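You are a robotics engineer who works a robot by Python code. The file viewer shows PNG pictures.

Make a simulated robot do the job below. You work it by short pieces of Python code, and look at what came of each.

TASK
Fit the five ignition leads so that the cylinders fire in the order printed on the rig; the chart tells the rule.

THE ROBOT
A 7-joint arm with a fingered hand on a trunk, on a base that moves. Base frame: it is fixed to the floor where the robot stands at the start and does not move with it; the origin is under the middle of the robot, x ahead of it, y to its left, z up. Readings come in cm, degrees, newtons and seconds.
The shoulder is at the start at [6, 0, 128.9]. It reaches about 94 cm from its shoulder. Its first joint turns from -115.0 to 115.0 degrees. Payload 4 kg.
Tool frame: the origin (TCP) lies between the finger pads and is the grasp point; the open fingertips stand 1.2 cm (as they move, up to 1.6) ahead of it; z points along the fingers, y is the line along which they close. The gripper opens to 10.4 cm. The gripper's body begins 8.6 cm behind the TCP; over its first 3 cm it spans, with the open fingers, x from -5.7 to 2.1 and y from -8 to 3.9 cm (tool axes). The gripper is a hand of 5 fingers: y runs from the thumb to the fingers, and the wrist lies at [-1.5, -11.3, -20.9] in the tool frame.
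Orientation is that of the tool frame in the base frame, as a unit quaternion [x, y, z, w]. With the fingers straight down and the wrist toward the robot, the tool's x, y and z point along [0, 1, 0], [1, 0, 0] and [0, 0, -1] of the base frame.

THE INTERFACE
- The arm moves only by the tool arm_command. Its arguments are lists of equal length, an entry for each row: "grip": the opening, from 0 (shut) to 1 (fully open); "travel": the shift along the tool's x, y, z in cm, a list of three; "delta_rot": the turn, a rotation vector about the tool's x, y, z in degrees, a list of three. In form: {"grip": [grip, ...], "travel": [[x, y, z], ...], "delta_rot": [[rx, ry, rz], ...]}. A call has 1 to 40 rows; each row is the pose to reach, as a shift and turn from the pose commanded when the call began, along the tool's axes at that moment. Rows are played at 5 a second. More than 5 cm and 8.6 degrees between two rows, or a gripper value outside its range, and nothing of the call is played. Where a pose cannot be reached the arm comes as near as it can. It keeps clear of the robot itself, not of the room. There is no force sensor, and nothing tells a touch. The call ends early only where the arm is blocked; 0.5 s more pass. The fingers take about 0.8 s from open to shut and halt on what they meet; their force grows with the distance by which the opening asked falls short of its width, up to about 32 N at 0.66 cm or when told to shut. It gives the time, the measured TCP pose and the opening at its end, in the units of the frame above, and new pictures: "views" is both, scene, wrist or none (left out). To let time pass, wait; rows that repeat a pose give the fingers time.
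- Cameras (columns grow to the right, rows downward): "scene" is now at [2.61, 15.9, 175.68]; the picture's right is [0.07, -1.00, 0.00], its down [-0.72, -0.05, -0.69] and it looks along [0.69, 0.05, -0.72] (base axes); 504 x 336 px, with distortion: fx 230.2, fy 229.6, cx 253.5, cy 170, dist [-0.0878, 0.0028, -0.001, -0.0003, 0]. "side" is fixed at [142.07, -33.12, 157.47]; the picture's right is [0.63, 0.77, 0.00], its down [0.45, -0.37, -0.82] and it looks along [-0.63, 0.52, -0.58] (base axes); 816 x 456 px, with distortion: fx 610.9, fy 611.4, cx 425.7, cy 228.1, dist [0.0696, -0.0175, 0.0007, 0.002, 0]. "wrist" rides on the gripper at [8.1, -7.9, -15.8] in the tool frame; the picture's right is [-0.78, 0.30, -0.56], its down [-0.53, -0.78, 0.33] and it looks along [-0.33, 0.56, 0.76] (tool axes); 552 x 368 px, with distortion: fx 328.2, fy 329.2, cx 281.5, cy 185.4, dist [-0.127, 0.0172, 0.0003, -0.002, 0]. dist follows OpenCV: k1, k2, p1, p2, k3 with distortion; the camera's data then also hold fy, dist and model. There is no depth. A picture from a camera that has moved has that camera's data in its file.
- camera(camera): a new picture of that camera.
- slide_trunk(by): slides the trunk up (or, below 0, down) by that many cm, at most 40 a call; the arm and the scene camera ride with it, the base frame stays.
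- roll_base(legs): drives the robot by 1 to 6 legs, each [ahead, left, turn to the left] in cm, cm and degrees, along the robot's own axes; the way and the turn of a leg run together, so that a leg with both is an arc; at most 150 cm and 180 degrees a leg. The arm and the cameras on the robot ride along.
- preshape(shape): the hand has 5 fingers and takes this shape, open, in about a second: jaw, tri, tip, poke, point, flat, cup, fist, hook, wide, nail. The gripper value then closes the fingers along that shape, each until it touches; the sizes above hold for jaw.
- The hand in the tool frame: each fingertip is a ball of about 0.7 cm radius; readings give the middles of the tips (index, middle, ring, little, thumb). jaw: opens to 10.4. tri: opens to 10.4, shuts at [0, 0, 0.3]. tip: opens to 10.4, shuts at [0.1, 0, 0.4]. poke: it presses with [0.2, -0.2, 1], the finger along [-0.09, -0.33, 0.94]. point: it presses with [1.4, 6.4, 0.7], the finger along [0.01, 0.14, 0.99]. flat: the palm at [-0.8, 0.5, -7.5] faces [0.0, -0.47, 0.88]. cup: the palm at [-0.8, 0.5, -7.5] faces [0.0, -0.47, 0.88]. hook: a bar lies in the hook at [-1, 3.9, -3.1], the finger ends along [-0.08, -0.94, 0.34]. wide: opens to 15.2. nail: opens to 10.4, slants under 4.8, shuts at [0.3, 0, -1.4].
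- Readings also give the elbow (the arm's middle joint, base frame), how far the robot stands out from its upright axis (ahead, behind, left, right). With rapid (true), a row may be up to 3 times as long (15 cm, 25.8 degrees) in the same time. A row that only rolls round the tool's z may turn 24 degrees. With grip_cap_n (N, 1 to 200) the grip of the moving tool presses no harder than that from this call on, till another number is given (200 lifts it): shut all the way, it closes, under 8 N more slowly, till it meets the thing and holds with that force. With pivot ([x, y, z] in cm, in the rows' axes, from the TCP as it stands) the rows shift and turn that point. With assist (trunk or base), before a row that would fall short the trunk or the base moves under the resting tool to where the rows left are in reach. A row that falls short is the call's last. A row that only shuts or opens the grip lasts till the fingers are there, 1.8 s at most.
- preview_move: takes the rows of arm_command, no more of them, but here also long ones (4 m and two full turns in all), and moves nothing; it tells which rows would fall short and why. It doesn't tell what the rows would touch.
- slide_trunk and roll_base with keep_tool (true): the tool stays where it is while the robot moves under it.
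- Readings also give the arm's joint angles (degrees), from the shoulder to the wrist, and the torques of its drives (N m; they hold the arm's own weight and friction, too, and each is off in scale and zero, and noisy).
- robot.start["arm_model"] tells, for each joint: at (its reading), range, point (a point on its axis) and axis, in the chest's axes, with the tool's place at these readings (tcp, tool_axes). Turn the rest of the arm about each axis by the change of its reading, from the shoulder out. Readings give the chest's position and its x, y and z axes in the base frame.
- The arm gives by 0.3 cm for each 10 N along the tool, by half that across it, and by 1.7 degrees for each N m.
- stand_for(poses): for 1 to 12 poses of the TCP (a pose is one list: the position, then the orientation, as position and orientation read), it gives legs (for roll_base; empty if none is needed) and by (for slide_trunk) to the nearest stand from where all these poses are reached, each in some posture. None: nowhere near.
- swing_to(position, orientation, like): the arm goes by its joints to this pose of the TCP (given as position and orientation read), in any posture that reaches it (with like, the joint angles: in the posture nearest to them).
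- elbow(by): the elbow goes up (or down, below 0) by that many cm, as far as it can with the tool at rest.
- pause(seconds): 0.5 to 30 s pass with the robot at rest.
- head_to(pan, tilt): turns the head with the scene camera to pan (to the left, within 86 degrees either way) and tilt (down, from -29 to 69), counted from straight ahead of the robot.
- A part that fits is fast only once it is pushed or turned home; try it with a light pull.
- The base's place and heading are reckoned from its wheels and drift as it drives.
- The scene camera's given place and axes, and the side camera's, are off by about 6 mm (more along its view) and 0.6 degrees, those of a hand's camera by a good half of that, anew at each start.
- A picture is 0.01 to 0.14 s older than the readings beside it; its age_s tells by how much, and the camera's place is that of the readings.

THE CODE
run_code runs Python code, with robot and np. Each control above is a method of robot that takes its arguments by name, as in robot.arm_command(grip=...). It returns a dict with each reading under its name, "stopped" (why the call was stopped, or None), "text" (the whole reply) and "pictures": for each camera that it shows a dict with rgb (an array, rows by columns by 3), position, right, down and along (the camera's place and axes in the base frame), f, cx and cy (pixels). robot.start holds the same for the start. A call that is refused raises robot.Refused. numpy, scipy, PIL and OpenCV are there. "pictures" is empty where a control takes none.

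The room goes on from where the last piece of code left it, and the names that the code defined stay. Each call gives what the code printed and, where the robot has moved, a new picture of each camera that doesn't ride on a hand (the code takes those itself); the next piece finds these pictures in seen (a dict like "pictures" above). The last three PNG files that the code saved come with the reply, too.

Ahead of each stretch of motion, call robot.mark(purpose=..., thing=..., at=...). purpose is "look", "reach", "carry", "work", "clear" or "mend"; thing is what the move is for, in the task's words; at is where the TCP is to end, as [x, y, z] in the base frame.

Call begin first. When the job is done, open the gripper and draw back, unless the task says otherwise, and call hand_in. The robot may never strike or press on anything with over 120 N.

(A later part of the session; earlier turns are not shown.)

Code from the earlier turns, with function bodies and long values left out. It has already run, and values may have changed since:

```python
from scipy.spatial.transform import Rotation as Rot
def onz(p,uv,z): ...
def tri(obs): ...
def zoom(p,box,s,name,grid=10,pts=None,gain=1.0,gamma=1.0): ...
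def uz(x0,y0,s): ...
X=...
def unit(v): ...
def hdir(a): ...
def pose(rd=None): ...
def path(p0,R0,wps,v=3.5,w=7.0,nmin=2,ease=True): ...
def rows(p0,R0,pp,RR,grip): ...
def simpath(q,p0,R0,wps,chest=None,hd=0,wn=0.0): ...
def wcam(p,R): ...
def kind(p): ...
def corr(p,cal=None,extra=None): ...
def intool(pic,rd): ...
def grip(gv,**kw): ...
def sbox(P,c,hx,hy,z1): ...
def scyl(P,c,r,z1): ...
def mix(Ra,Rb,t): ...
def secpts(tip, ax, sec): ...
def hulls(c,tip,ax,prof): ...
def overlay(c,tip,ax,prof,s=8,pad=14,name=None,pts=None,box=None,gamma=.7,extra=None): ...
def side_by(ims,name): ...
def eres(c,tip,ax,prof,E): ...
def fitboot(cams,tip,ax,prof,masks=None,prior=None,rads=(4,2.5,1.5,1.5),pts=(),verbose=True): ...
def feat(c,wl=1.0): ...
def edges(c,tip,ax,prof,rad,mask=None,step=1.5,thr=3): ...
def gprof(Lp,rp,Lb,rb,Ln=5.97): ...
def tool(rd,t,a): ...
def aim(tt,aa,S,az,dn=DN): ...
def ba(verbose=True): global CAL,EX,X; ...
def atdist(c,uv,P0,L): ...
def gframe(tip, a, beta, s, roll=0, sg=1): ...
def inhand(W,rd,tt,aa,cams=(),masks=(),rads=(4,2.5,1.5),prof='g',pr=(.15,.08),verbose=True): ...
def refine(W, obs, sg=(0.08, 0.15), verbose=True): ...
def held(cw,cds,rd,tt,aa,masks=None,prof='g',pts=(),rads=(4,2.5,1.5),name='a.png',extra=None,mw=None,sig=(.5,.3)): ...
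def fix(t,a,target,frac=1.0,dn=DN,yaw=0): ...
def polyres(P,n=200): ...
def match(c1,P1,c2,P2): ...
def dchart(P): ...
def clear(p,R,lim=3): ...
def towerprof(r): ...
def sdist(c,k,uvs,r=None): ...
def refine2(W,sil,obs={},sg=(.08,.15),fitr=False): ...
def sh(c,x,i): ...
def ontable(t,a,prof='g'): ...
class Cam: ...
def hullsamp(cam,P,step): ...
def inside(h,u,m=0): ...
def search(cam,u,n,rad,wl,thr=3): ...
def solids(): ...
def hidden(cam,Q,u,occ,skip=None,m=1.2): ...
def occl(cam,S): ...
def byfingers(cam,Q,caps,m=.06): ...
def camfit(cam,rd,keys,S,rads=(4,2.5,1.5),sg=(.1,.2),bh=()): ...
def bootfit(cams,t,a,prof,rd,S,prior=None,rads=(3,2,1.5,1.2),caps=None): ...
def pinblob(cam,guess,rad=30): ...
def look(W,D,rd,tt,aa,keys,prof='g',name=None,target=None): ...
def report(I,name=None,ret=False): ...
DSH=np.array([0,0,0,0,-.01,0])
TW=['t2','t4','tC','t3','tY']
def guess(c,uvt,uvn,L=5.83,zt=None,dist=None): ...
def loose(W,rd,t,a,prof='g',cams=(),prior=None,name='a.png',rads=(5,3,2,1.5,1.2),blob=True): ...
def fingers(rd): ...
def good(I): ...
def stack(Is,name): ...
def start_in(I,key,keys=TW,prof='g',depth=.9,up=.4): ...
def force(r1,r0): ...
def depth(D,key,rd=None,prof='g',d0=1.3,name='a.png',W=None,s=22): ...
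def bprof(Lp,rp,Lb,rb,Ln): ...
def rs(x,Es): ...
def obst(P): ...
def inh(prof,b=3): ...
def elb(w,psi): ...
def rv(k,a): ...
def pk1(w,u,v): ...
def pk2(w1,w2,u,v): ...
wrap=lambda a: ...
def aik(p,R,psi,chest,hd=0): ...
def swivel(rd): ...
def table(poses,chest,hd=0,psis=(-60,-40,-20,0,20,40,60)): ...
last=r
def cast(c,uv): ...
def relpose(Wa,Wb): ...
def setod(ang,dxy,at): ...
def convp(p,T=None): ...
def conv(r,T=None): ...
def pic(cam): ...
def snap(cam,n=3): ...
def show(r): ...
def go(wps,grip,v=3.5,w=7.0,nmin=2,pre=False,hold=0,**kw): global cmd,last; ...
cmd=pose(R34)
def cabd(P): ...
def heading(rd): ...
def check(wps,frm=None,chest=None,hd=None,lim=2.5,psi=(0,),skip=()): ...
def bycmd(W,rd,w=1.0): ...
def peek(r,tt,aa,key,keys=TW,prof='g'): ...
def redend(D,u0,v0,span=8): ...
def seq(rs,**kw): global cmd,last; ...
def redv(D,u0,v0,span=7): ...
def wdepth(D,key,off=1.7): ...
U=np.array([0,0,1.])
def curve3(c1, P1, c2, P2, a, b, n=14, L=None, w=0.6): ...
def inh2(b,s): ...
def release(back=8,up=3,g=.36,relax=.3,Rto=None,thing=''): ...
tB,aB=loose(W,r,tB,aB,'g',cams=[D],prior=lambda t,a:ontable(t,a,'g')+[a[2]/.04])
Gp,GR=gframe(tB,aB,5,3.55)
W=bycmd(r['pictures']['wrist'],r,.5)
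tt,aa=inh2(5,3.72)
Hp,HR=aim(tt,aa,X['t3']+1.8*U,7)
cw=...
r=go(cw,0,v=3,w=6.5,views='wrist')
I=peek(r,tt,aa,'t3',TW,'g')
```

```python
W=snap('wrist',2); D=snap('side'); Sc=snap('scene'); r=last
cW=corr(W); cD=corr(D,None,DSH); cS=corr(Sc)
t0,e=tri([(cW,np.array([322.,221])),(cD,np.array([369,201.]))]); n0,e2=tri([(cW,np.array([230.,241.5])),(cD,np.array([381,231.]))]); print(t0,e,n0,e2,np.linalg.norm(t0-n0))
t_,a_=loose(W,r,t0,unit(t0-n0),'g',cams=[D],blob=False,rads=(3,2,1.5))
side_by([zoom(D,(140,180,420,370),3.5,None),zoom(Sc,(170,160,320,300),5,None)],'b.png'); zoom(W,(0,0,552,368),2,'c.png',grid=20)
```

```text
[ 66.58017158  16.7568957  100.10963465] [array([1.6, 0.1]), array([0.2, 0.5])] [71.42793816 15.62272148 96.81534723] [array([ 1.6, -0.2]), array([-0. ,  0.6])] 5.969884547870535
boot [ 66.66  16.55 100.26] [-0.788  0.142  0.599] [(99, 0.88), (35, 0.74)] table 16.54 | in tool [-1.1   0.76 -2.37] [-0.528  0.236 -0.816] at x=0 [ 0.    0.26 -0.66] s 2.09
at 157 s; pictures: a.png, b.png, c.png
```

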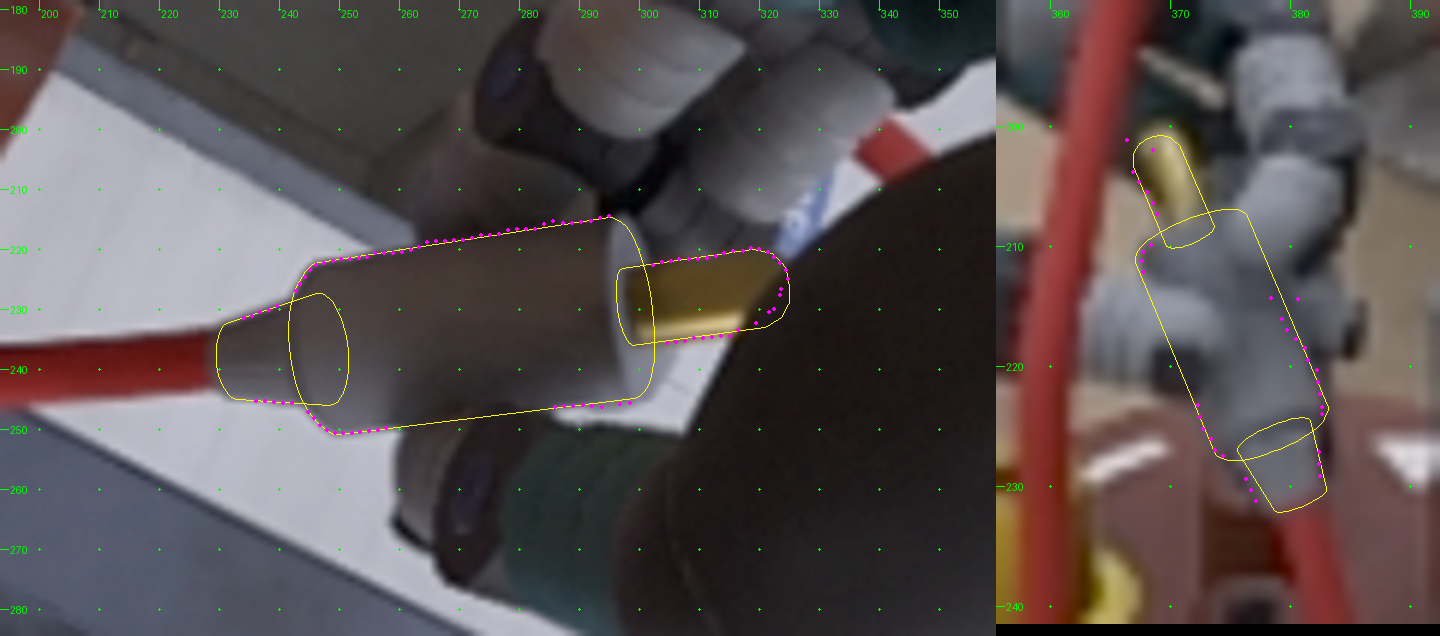

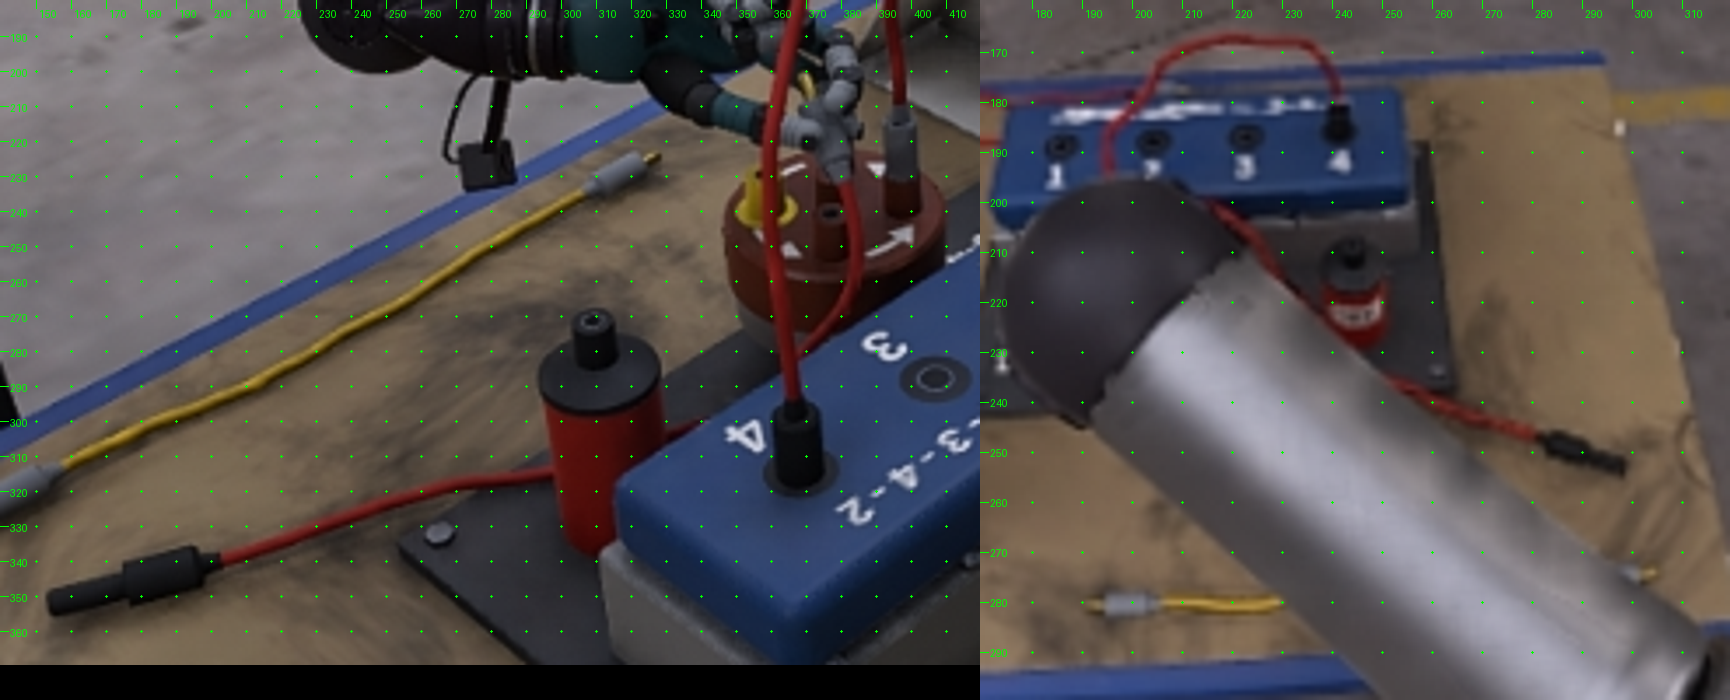

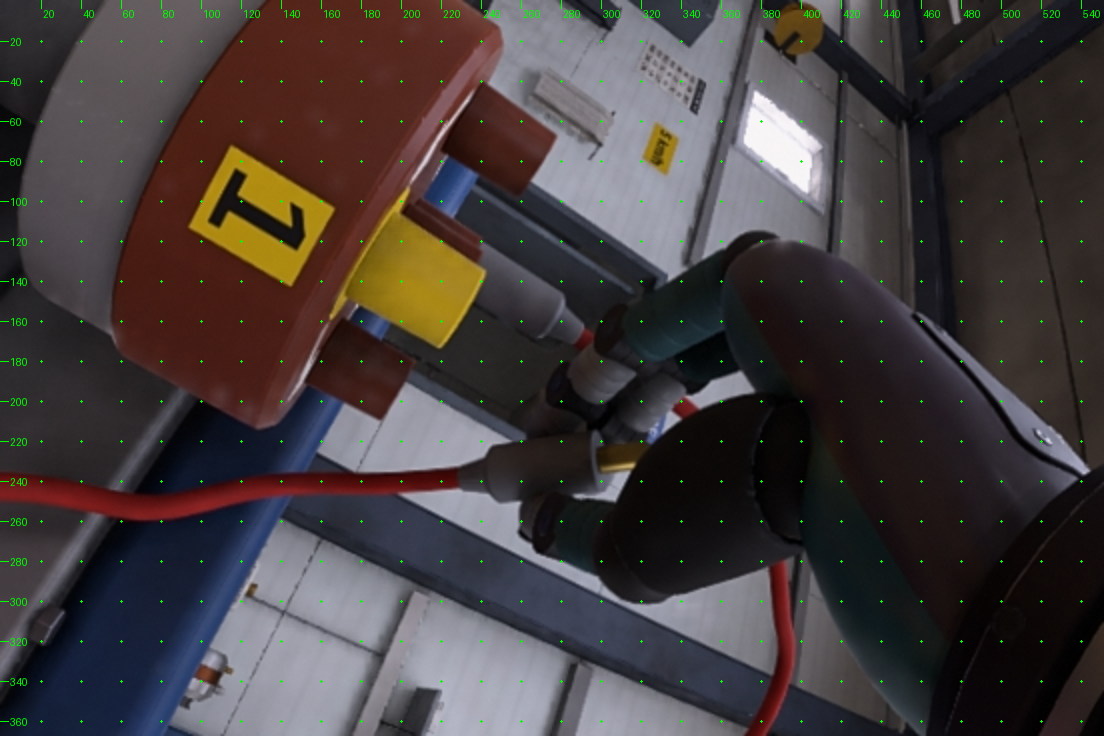

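```python
p,R=cmd
_,Rset=gframe(tB,hdir(103),-33,3.2)
wps=[(np.array([64,11,102.]),mix(R,Rset,.12)),(np.array([54.5,14,97.]),mix(R,Rset,.5)),(np.array([49,23,89.]),mix(R,Rset,.9)),(np.array([48,26,84.2]),Rset)]
check(wps,lim=4)
robot.mark(purpose='mend',thing="lay the second red lead's grey boot down for a new grip",at=[48,26,82.5])
r=go(wps,0,v=3,w=6,views='wrist'); W=r['pictures']['wrist']; D=pic('side')
side_by([zoom(W,(100,100,450,368),3,None),zoom(D,(300,170,400,260),8,None)],'a.png')
```

```text
17 rows, margin 31 {'table': (2.5, 'itip', 16), 't4': (2.1, 'mdip2', 0), 'cabA': (2.5, 'mdip2', 0)}
t 161.5 pos [47.93, 26.0, 84.11] w 0.63  q [-61, 90, 28, 54, 94, -75, -87] elbow [36.0, 9.0, 128.0] tips [[0.93, 1.05, 0.42], [-0.95, 0.14, 0.02], [0.12, -0.96, 0.21]] err [-0.07  0.   -0.09] [0.  0.3 0.1]
at 162 s; pictures: scene, side, a.png
```

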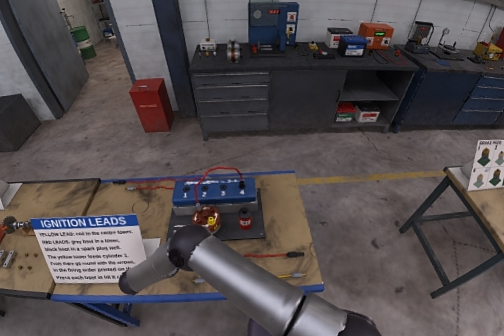

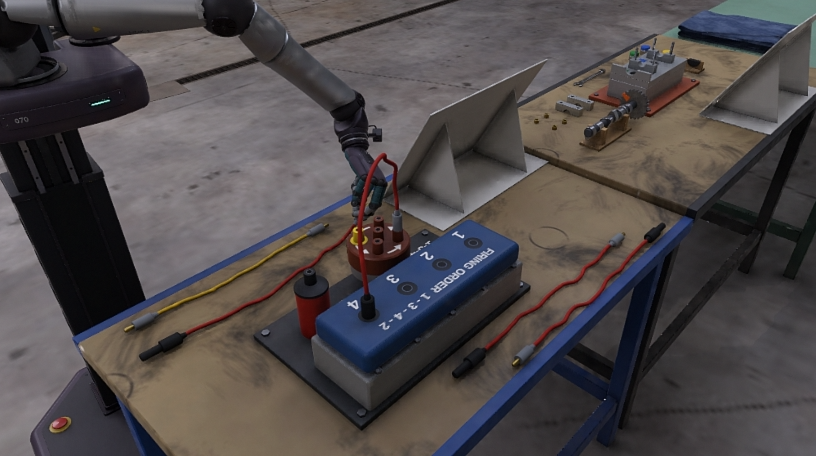

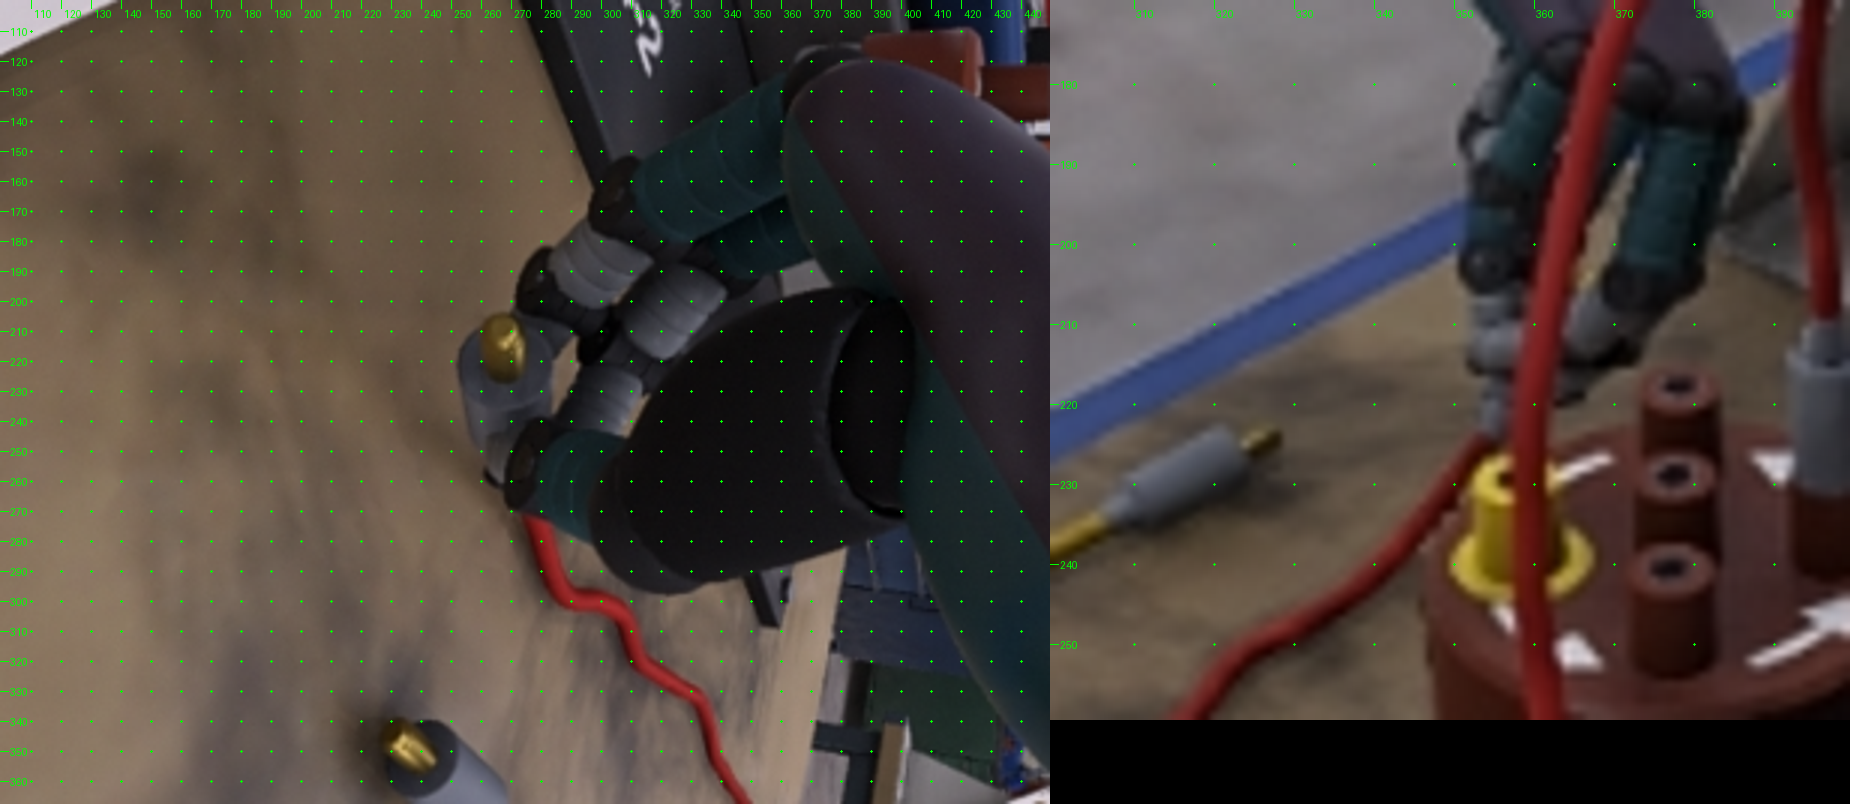

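```python
p,R=cmd
_,R1=gframe(tB,hdir(103),-20,3.2); _,R2=gframe(tB,hdir(103),3,3.2)
p1=np.array([48,26.2,81.75]); print(clear(p1,R1))
pp,RR=path(p,R,[(p1,R1)],v=.9,w=5); rs=[(a,b,0) for a,b in zip(pp,RR)]+[(p1,R1,0),(p1,R1,.2),(p1,R1,.42)]
pp,RR=path(p1,R1,[(p1+[0,-.3,4],R2)],v=1.5,w=6); rs+=[(a,b,.42) for a,b in zip(pp,RR)]
r=seq(rs,views='wrist'); W=bycmd(r['pictures']['wrist'],r,.5); D=pic('side')
side_by([zoom(W,(100,100,450,368),3,None),zoom(D,(300,170,400,260),8,None)],'a.png')
```

```text
{'table': (0.2, 'itip')}
t 167.6 pos [47.92, 26.0, 85.7] w 4.37  q [-47, 76, 26, 87, 67, -46, -40] elbow [42.0, 3.0, 136.0] tips [[0.77, 2.92, 0.46], [-0.83, 2.88, 0.44], [-0.01, -2.94, 0.25]] err [-0.08  0.1  -0.05] [ 0.  -0.1  0.3]
at 168 s; pictures: scene, side, a.png
```

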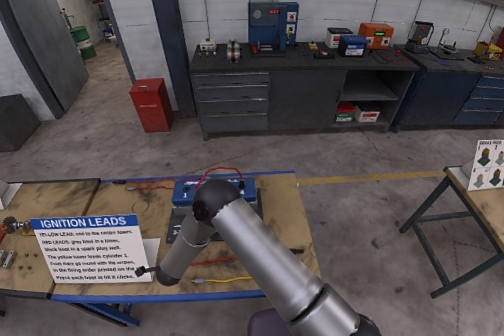

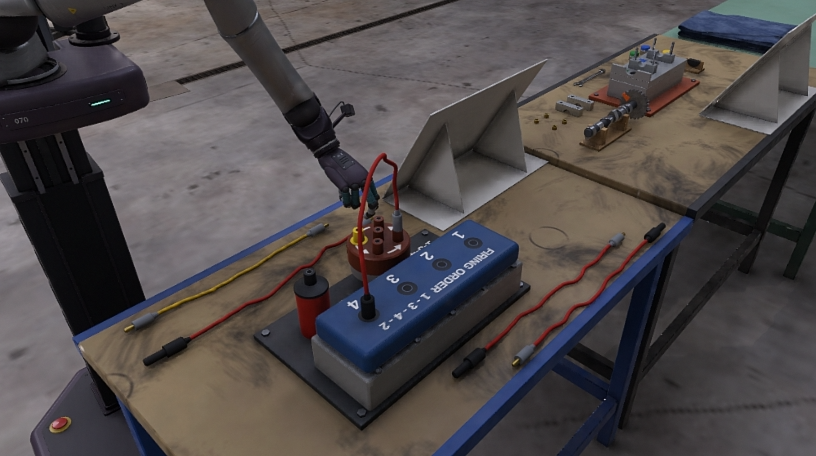

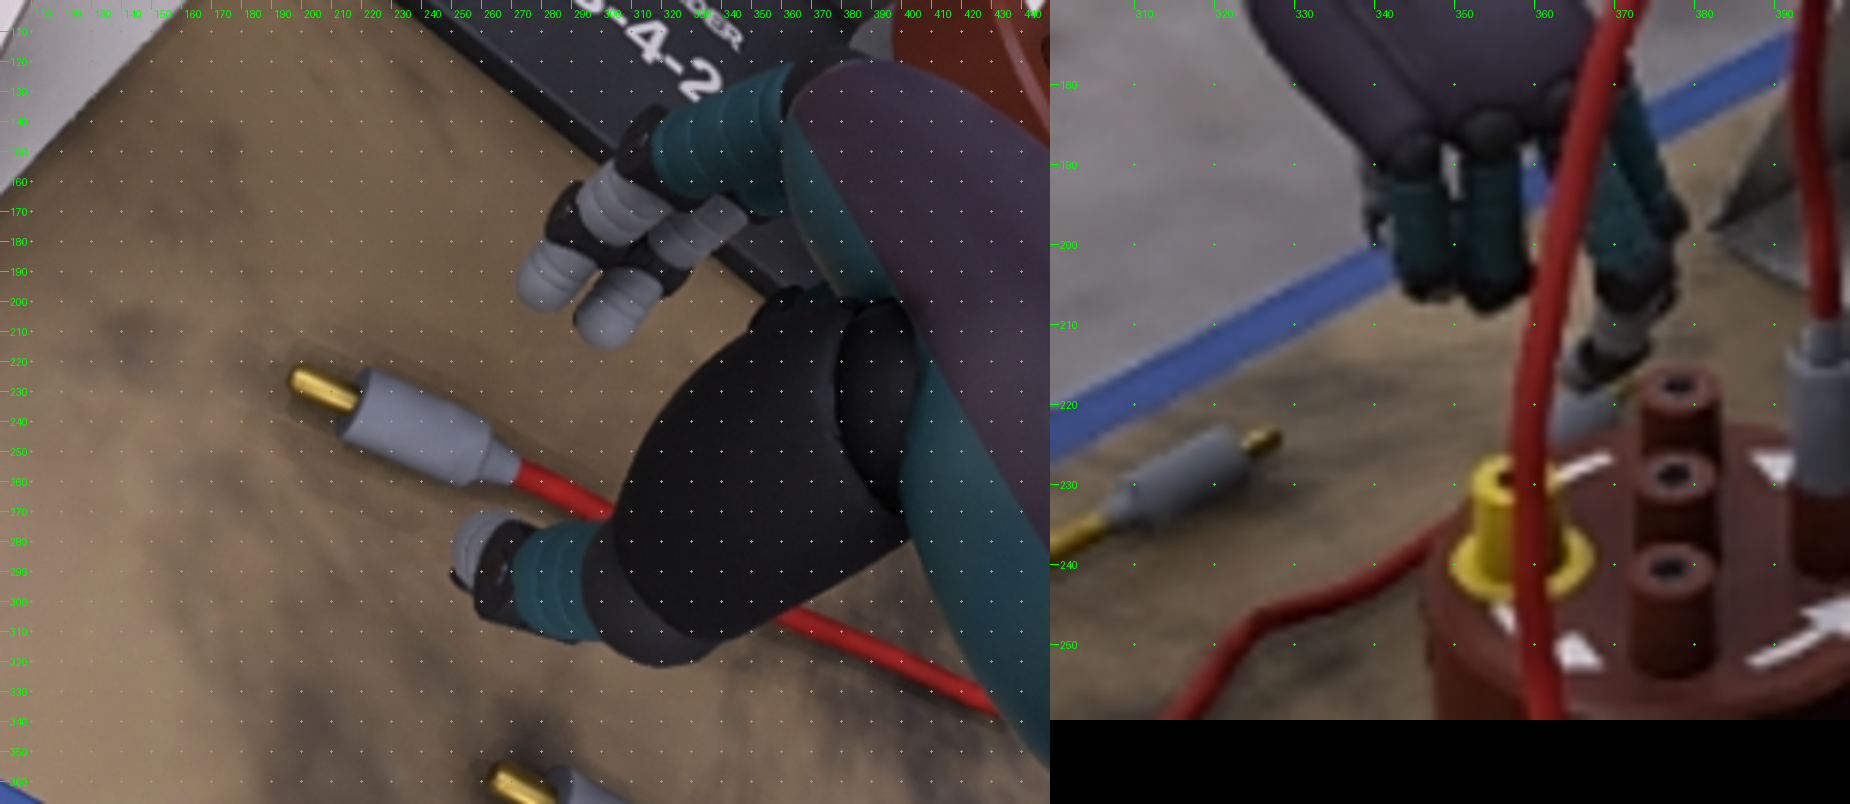

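```python
cW=corr(W); t0=onz(cW,np.array([197,224.5]),81.07); n0=onz(cW,np.array([272,256.]),81.07)
tB,aB=loose(W,r,t0,unit(t0-n0),'g',prior=lambda t,a:ontable(t,a,'g')+[a[2]/.05])
def Rtpf(psi,th,phi,beta):
    R0=gframe(np.zeros(3),np.array([1.,0,0]),beta,3)[1]
    return Rot.from_euler('ZYX',[psi,th,-phi],degrees=True).as_matrix()@R0
def azof(a): return np.degrees(np.arctan2(a[1],a[0]))
Gp,GR=gframe(tB,hdir(azof(aB)),7,3.3); tt,aa=inh2(7,3.45); Hp,HR=aim(tt,aa,X['t3']+1.8*U,1)
ps=azof(aB); print(ps,np.degrees(Rot.from_matrix(Rtpf(ps,0,0,7)@GR.T).magnitude()),np.degrees(Rot.from_matrix(Rtpf(91,90,90,7)@HR.T).magnitude()))
cw=[(Gp+[0,-.2,3],Rtpf(ps,-2,8,7)),(Gp+[1,-1.5,8],Rtpf(ps-2,-3,36,7)),(Gp+[3,-3.5,12.5],Rtpf(ps-4,8,62,7)),(np.array([55,21,97.]),Rtpf(95,32,80,7)),(np.array([61,18,100.]),Rtpf(91,62,90,7)),(Hp+[-2,0,1.3],Rtpf(91,86,90,7)),(Hp,HR)]
check(cw,frm=(Gp,GR),psi=(-20,0,20)); table({str(i):w for i,w in enumerate(cw)},last['chest position'])
go([(Gp,GR)]+cw,.3,pre=True,w=8)
```

```text
boot [47.12 30.   81.09] [-0.315  0.949 -0.029] [(117, 1.0)] table 0.06 | in tool [3.83 0.13 4.82] [ 0.993 -0.089  0.081] at x=0 [0.   0.48 4.5 ] s 3.86
108.37574111597287 0.0 1.3225324727618016e-14
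24 rows, margin 17 {'table': (1.0, 'mtip', 0), 't4': (0.6, 'mdip2', 23), 'cabA': (1.0, 'mdip2', 23)}
0      [50, 59, 60, 45, 31, 18, 7] best q [-52.  78.  18.  90.  47. -46. -17.] psi0 q [-66.  76.   0.  90.  50. -35.  -3.]
1      [20, 25, 34, 38, 24, 10, 0] best q [-73.  81.   0.  94.  51. -70.   5.] psi0 q [-73.  81.   0.  94.  51. -70.   5.]
2      [0, 1, 8, 17, 24, 11, 0] best q [-87.  90. -14.  89.  67. -85.   1.] psi0 q [-74.  89.   0.  89.  52. -97.  -6.]
3      [0, -3, 0, 6, 17, 18, 7] best q [-93.  97. -27.  88.  72. -85. -18.] psi0 q [ -66.   91.    0.   88. -139.  109.  146.]
4      [21, 14, 11, 13, 19, 28, 19] best q [-81.  89. -29.  99.  43. -87. -37.] psi0 q [ -51.   82.    0.   99.   14. -102.  -63.]
5      [42, 37, 34, 34, 36, 39, 27] best q [  -1.   92.   46.  100.  -25.  -72. -129.] psi0 q [-43.  74.   0. 100.   4. -81. -83.]
6      [40, 42, 39, 39, 41, 42, 30] best q [ -12.   83.   33.   97.  -16.  -72. -117.] psi0 q [-41.  75.   0.  97.   3. -76. -86.]
23 rows: every row is in reach
fingertips at the last pose, as now bent (base frame): [[69.3, 18.7, 97.9], [69.5, 18.7, 99.5], [63.9, 15.0, 101.9], [63.4, 14.9, 103.1], [69.4, 12.8, 98.7]]
at 168 s; pictures: scene, side, a.png
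```

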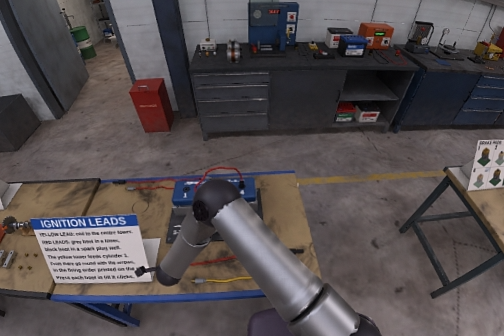

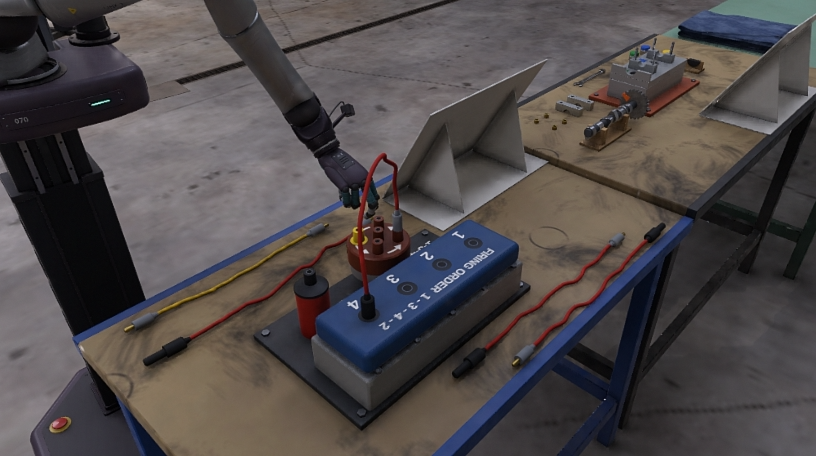

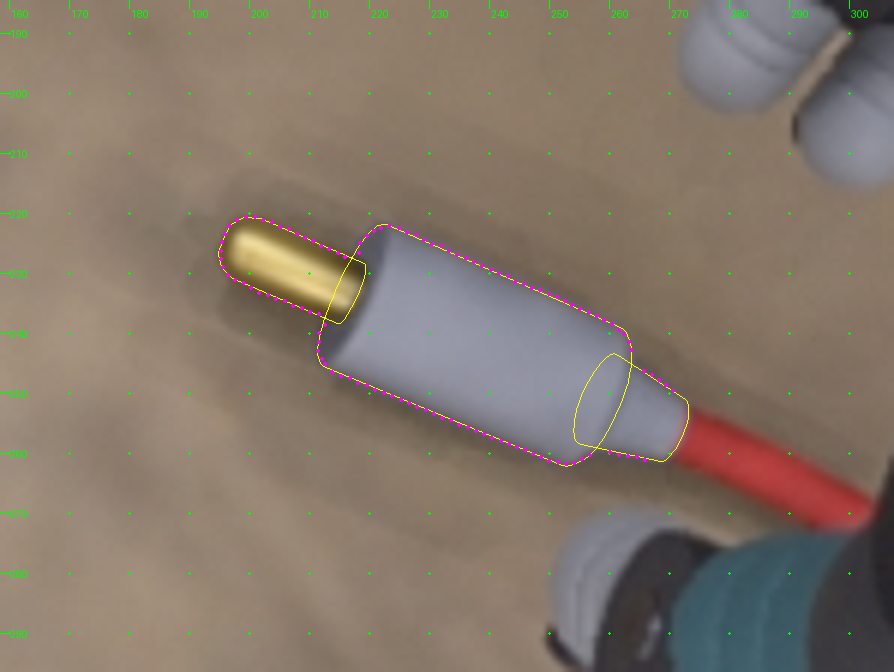

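```python
robot.mark(purpose='mend',thing="grip the second red lead's grey boot anew",at=Gp.round(1).tolist())
pp,RR=path(*cmd,[(Gp+[0,0,1.6],GR),(Gp,GR)],v=1.5); gs=np.linspace(.4,.28,len(pp))
r=seq([(a,b,g) for a,b,g in zip(pp,RR,gs)]+[(Gp,GR,.28),(Gp,GR,.28),(Gp,GR,0)],grip_cap_n=16,views='wrist'); W=bycmd(r['pictures']['wrist'],r,.5)
t_,a_=loose(W,r,tB,aB,'g',prior=lambda t,a:[ontable(t,a,'g')[0]*.3,a[2]/.1])
```

```text
t 170.7 pos [48.23, 26.85, 81.24] w 1.41  q [-46, 82, 24, 83, 54, -41, -34] elbow [43.0, 4.0, 133.0] tips [[0.87, 1.16, 0.29], [-0.87, 1.24, 0.37], [-0.03, -1.46, 0.16]] err [ 0.06  0.01 -0.12] [-0.2 -0.1 -0.1]
boot [47.   30.03 81.33] [-0.331  0.943  0.015] [(93, 0.9)] table 0.18 | in tool [ 3.39 -0.17  0.31] [ 0.994 -0.019  0.103] at x=0 [ 0.   -0.11 -0.04] s 3.41
at 171 s; pictures: scene, side, a.png
```

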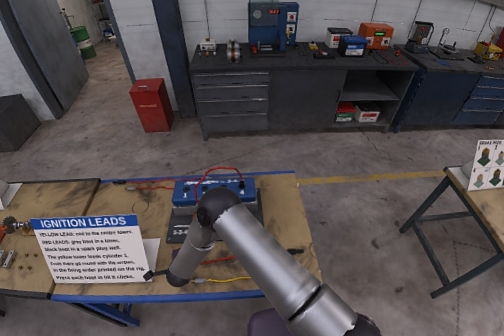

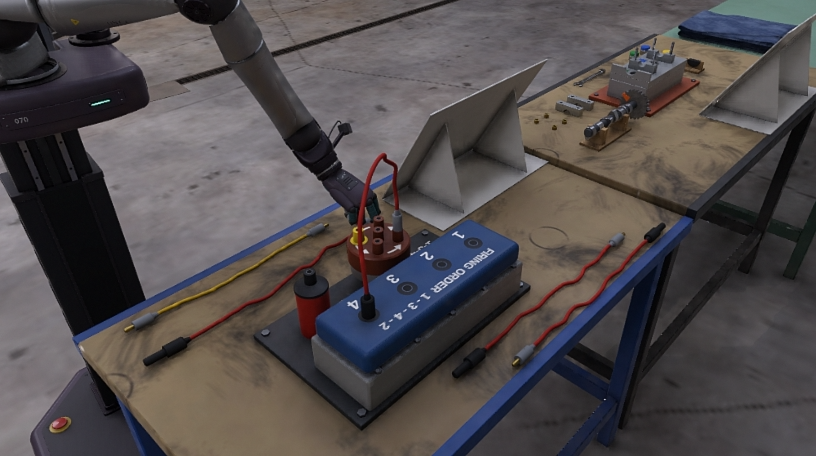

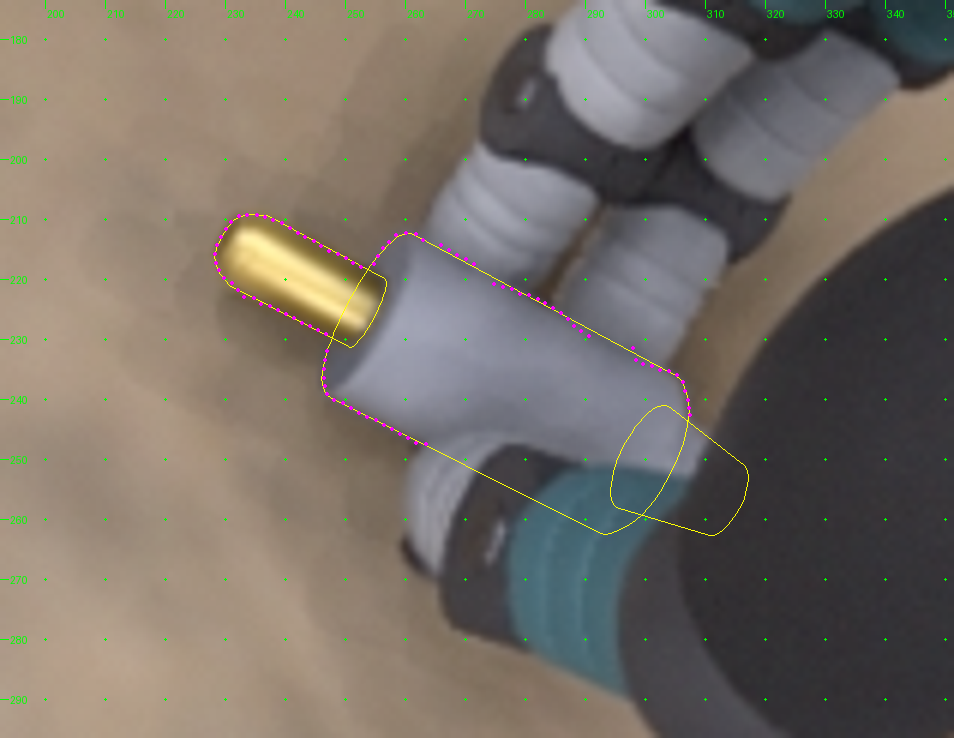

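```python
tt,aa=inh2(7,3.38); Hp,HR=aim(tt,aa,X['t3']+1.8*U,1)
cw=[(Gp+[0,-.2,3],Rtpf(ps,-2,8,7)),(Gp+[1,-1.5,8],Rtpf(ps-2,-4,35,7)),(Gp+[3,-3.5,12.5],Rtpf(ps-4,7,60,7)),(np.array([55,21,97.]),Rtpf(95,32,78,7)),(np.array([61,18,100.]),Rtpf(91,62,88,7)),(Hp+[-2,0,1.3],Rtpf(91,86,90,7)),(Hp,HR)]
robot.mark(purpose='carry',thing="second red lead's grey boot into the tower after the yellow one (cylinder 3)",at=(Hp-2.7*U).round(1).tolist())
r=go(cw,0,v=3,w=7,views='wrist'); I=peek(r,tt,aa,'t3',TW,'g'); report(I,'a.png'); print(good(I))
```

```text
t 176.0 pos [68.97, 15.97, 98.53] w 1.3  q [-68, 83, -30, 96, 20, -71, -59] elbow [32.0, 10.0, 133.0] tips [[0.89, 1.28, 0.31], [-0.85, 1.17, 0.44], [-0.03, -1.46, 0.16]] err [-0.06 -0.15 -0.17] [ 0.1 -0.1 -0.1]
t 176.0 tip [-0.41  0.14  1.73] ax [-0.161  0.046 -0.986] | wrist only [-0.42  0.14  1.73] [-0.16  0.05 -0.99] q [(95, 0.84), (33, 0.79)] 
   in tool [3.26 0.21 0.42] pitch -2.3 yaw 2.8 s 3.27 off [0.   0.17 0.28] cam (array([-0.04, -0.08, -0.12, -0.08, -0.03,  0.07]), 145, np.float64(0.37)) dt 0.29
True
at 176 s; pictures: scene, side, a.png
```

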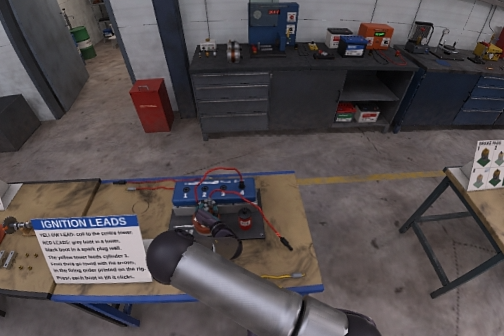

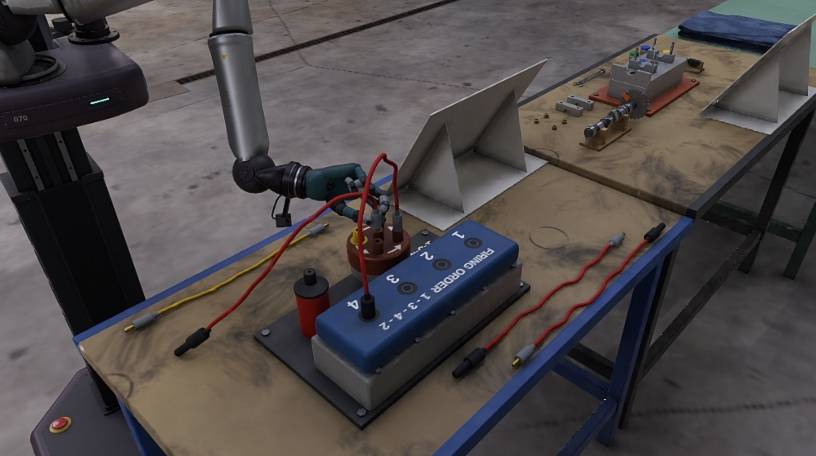

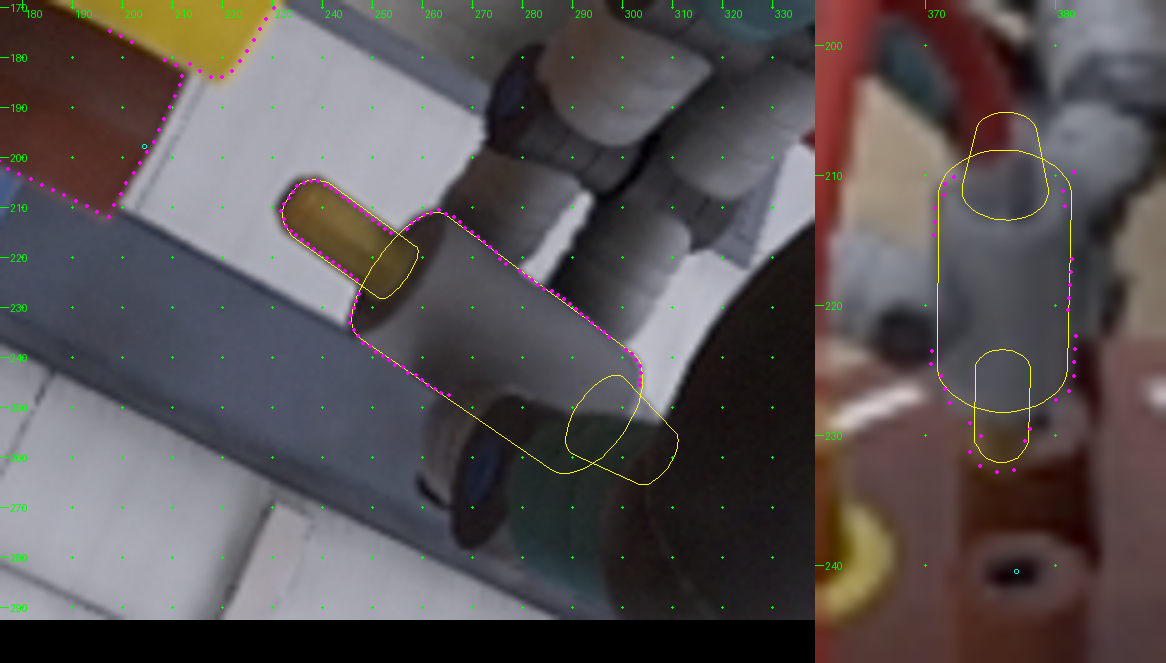

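```python
for sl in (0,.5): print(clear(*fix(I['t'],I['a'],X['t3']-(1.55+sl)*U,1),lim=1.2))
rfree=I['r']
Is=start_in(I,'t3',TW,'g',depth=.8); stack(Is[1:],'a.png'); print(force(last,rfree).round(1))
```

```text
{'tY': (1.0, 'tmid'), 't2': (0.3, 'ipip'), 't3': (0.5, 'itip'), 't4': (0.6, 'mdip2'), 'tC': (-0.0, 'ipip')}
{'cap': (1.2, 'imcp'), 'tY': (0.6, 'tmid'), 't2': (0.1, 'ipip'), 't3': (0.1, 'itip'), 't4': (0.6, 'mdip2'), 'tC': (-0.4, 'idip')}
t 179.9 pos [68.83, 16.04, 97.27] w 1.42  q [-69, 88, -30, 92, 26, -75, -65] elbow [32.0, 11.0, 130.0] tips [[0.89, 1.28, 0.31], [-0.86, 1.18, 0.26], [0.05, -1.39, 0.22]] err [-0.16 -0.06 -0.09] [-0.2 -0.3 -0. ]
t 182.5 pos [68.8, 15.96, 96.04] w 1.39  q [-69, 90, -30, 90, 27, -75, -66] elbow [32.0, 11.0, 128.0] tips [[0.79, 1.25, 0.36], [-0.72, 1.19, 0.32], [-0.09, -1.41, 0.24]] err [-0.08  0.04  0.01] [-0.  -0.1 -0. ]
t 179.9 tip [0.11 0.18 0.53] ax [ 0.021  0.027 -0.999] | wrist only [-0.09  0.06  0.49] [-0.01  0.01 -1.  ] q [(78, 0.77), (40, 0.78)] 
   in tool [3.2  0.36 0.69] pitch 0.5 yaw 4.0 s 3.2 off [-0.02  0.22  0.41] cam (array([ 0.  , -0.08, -0.21, -0.11, -0.16,  0.13]), 147, np.float64(0.34)) dt 0.34
t 182.5 tip [-0.41 -0.17 -0.66] ax [-0.074 -0.021 -0.997] | wrist only [-0.52 -0.23 -0.7 ] [-0.08 -0.02 -1.  ] q [(59, 0.95), (27, 0.74)] 
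   in tool [3.24 0.03 0.22] pitch -4.8 yaw 1.1 s 3.26 off [0.02 0.06 0.21] cam (array([ 0.1 , -0.11, -0.09, -0.07, -0.19,  0.06]), 109, np.float64(0.35)) dt 0.27
[1.9 1.2 2.5]
at 183 s; pictures: scene, side, a.png
```

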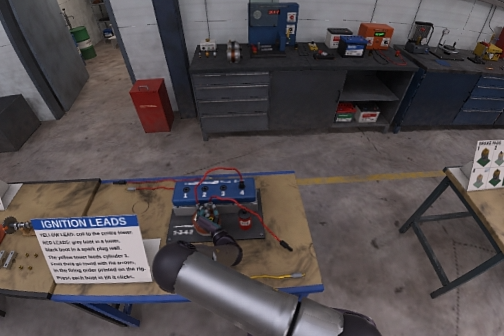

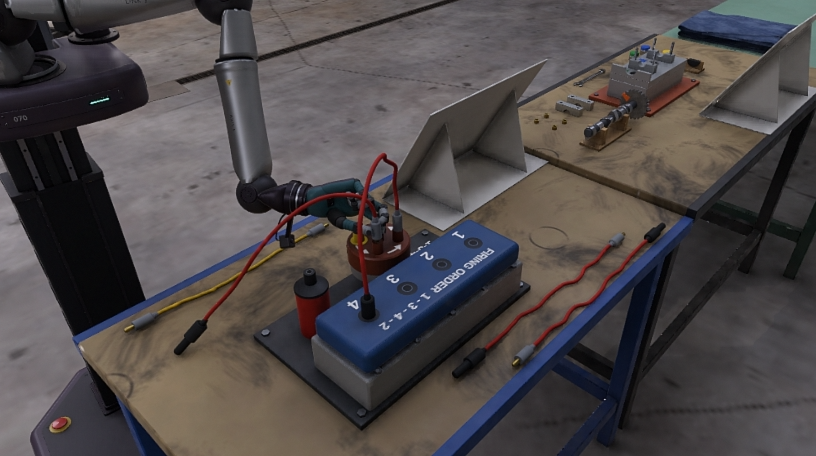

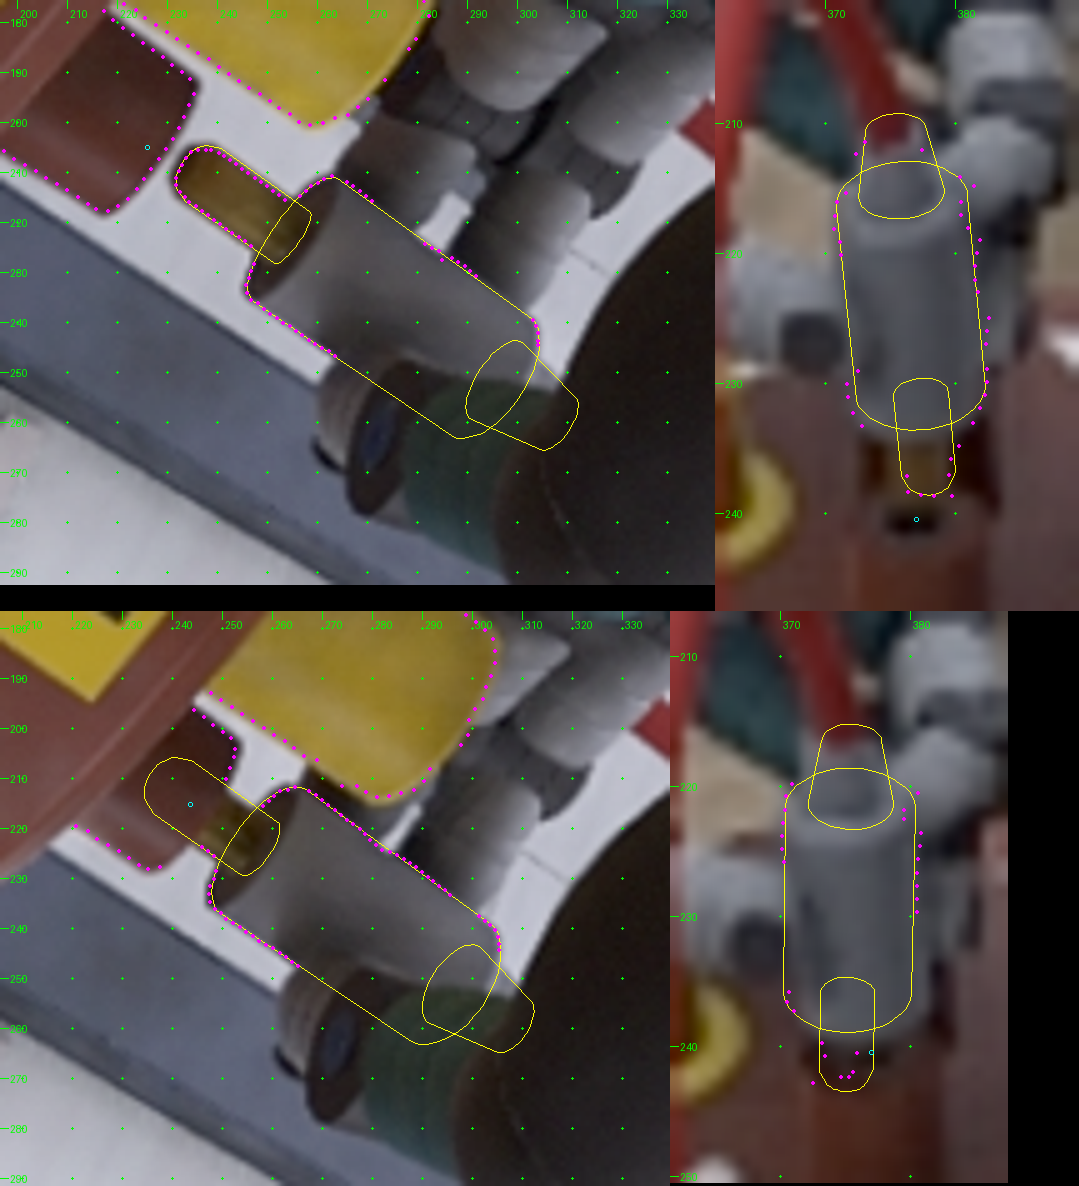

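```python
def pitchup(R,deg):
    h=unit(np.r_[R[:2,2],0]); return Rot.from_rotvec(np.cross(U,h)*np.radians(deg)).as_matrix()@R
p,R=cmd; R1=pitchup(R,4); print(R[:,2].round(2),R1[:,2].round(2),clear(p-1.35*U,R1,1.2))
robot.mark(purpose='work',thing="press the grey boot home in the tower for cylinder 3",at=(p-1.3*U).round(1).tolist())
r=go([(p+[.08,.04,-2.1],R1)],0,v=.5,views='wrist',grip_cap_n=18)
print('F',force(r,rfree).round(1),clear(*pose(r),1.2)); D=pic('side'); W=r['pictures']['wrist']
side_by([zoom(D,(350,200,410,260),14,None,gamma=.7),zoom(W,(190,140,360,300),5,None,gamma=.7)],'a.png')
```

```text
[1.   0.02 0.01] [ 1.    0.02 -0.06] {'tY': (0.9, 'tmid'), 't2': (0.2, 'ipip'), 't3': (-0.2, 'itip'), 't4': (0.8, 'mdip2'), 'tC': (-0.5, 'idip')}
t 184.2 pos [68.87, 16.07, 94.94] w 1.4  q [-67, 90, -29, 90, 24, -73, -63] elbow [33.0, 11.0, 128.0] tips [[0.68, 1.2, 0.32], [-1.04, 1.19, 0.31], [-0.33, -1.39, 0.17]] err [-0.09  0.11  1.01] [ 1.2 -0.5  0.4]
F [ 4.1  1.2 17. ] {'tY': (0.9, 'tmid'), 't2': (0.2, 'ipip'), 't3': (0.1, 'itip'), 't4': (0.7, 'mdip2'), 'tC': (-0.2, 'idip')}
at 184 s; pictures: scene, side, a.png
```

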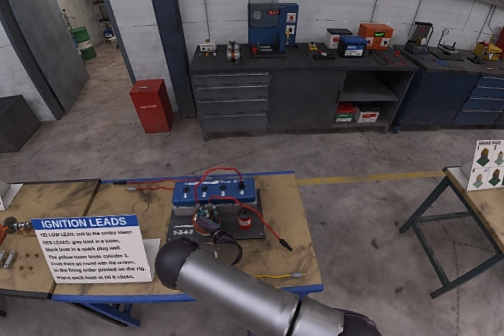

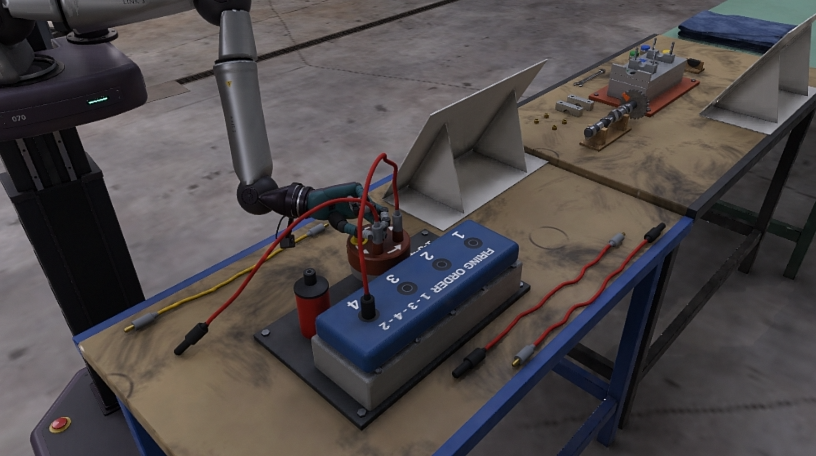

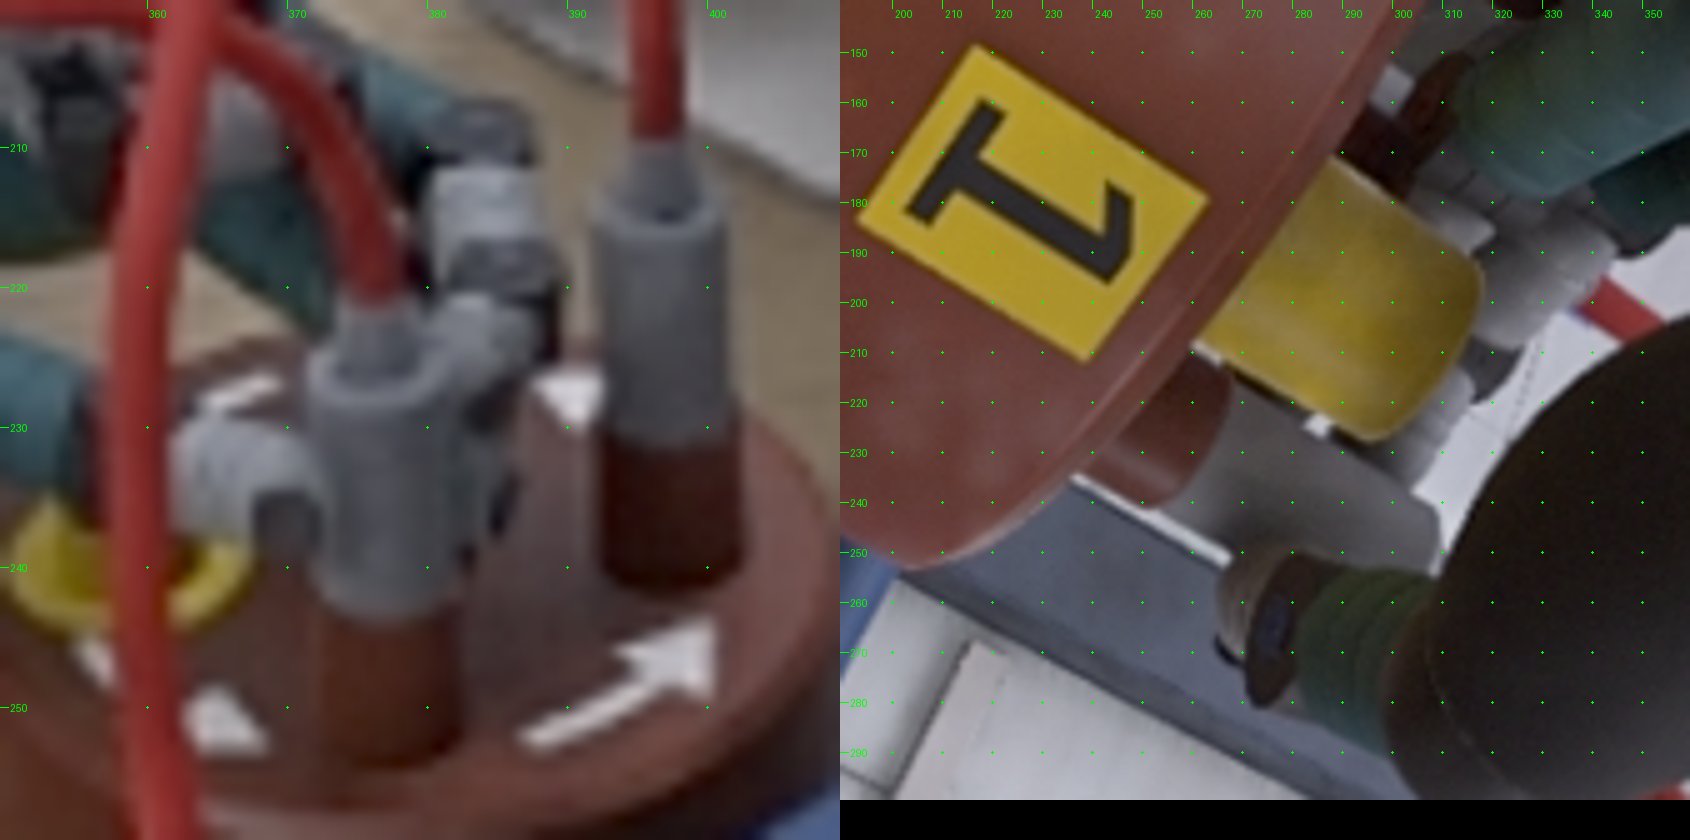

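```python
p,R=cmd
robot.mark(purpose='work',thing="light pull on the grey boot in the tower for cylinder 3",at=(p+1.5*U).round(1).tolist())
r=go([(p+[.1,0,1.7],R)],0,v=.6,views='wrist',grip_cap_n=12)
print('F',force(r,rfree).round(1)); D=pic('side'); W=r['pictures']['wrist']; Sc=snap('scene')
side_by([zoom(D,(350,200,410,260),14,None,gamma=.7),zoom(W,(190,140,360,300),5,None,gamma=.7)],'a.png')
side_by([zoom(D,(160,170,400,370),4,None),zoom(Sc,(190,170,310,290),7,None)],'b.png')
```

```text
t 185.6 pos [68.89, 16.11, 95.33] w 1.33  q [-68, 89, -29, 91, 24, -73, -63] elbow [32.0, 11.0, 129.0] tips [[0.94, 1.24, 0.4], [-0.9, 1.16, 0.27], [0.02, -1.32, 0.14]] err [-0.17  0.15 -0.3 ] [-0.1  0.2  0.3]
F [-0.5  1.5 -5.1]
at 186 s; pictures: scene, side, a.png, b.png
```

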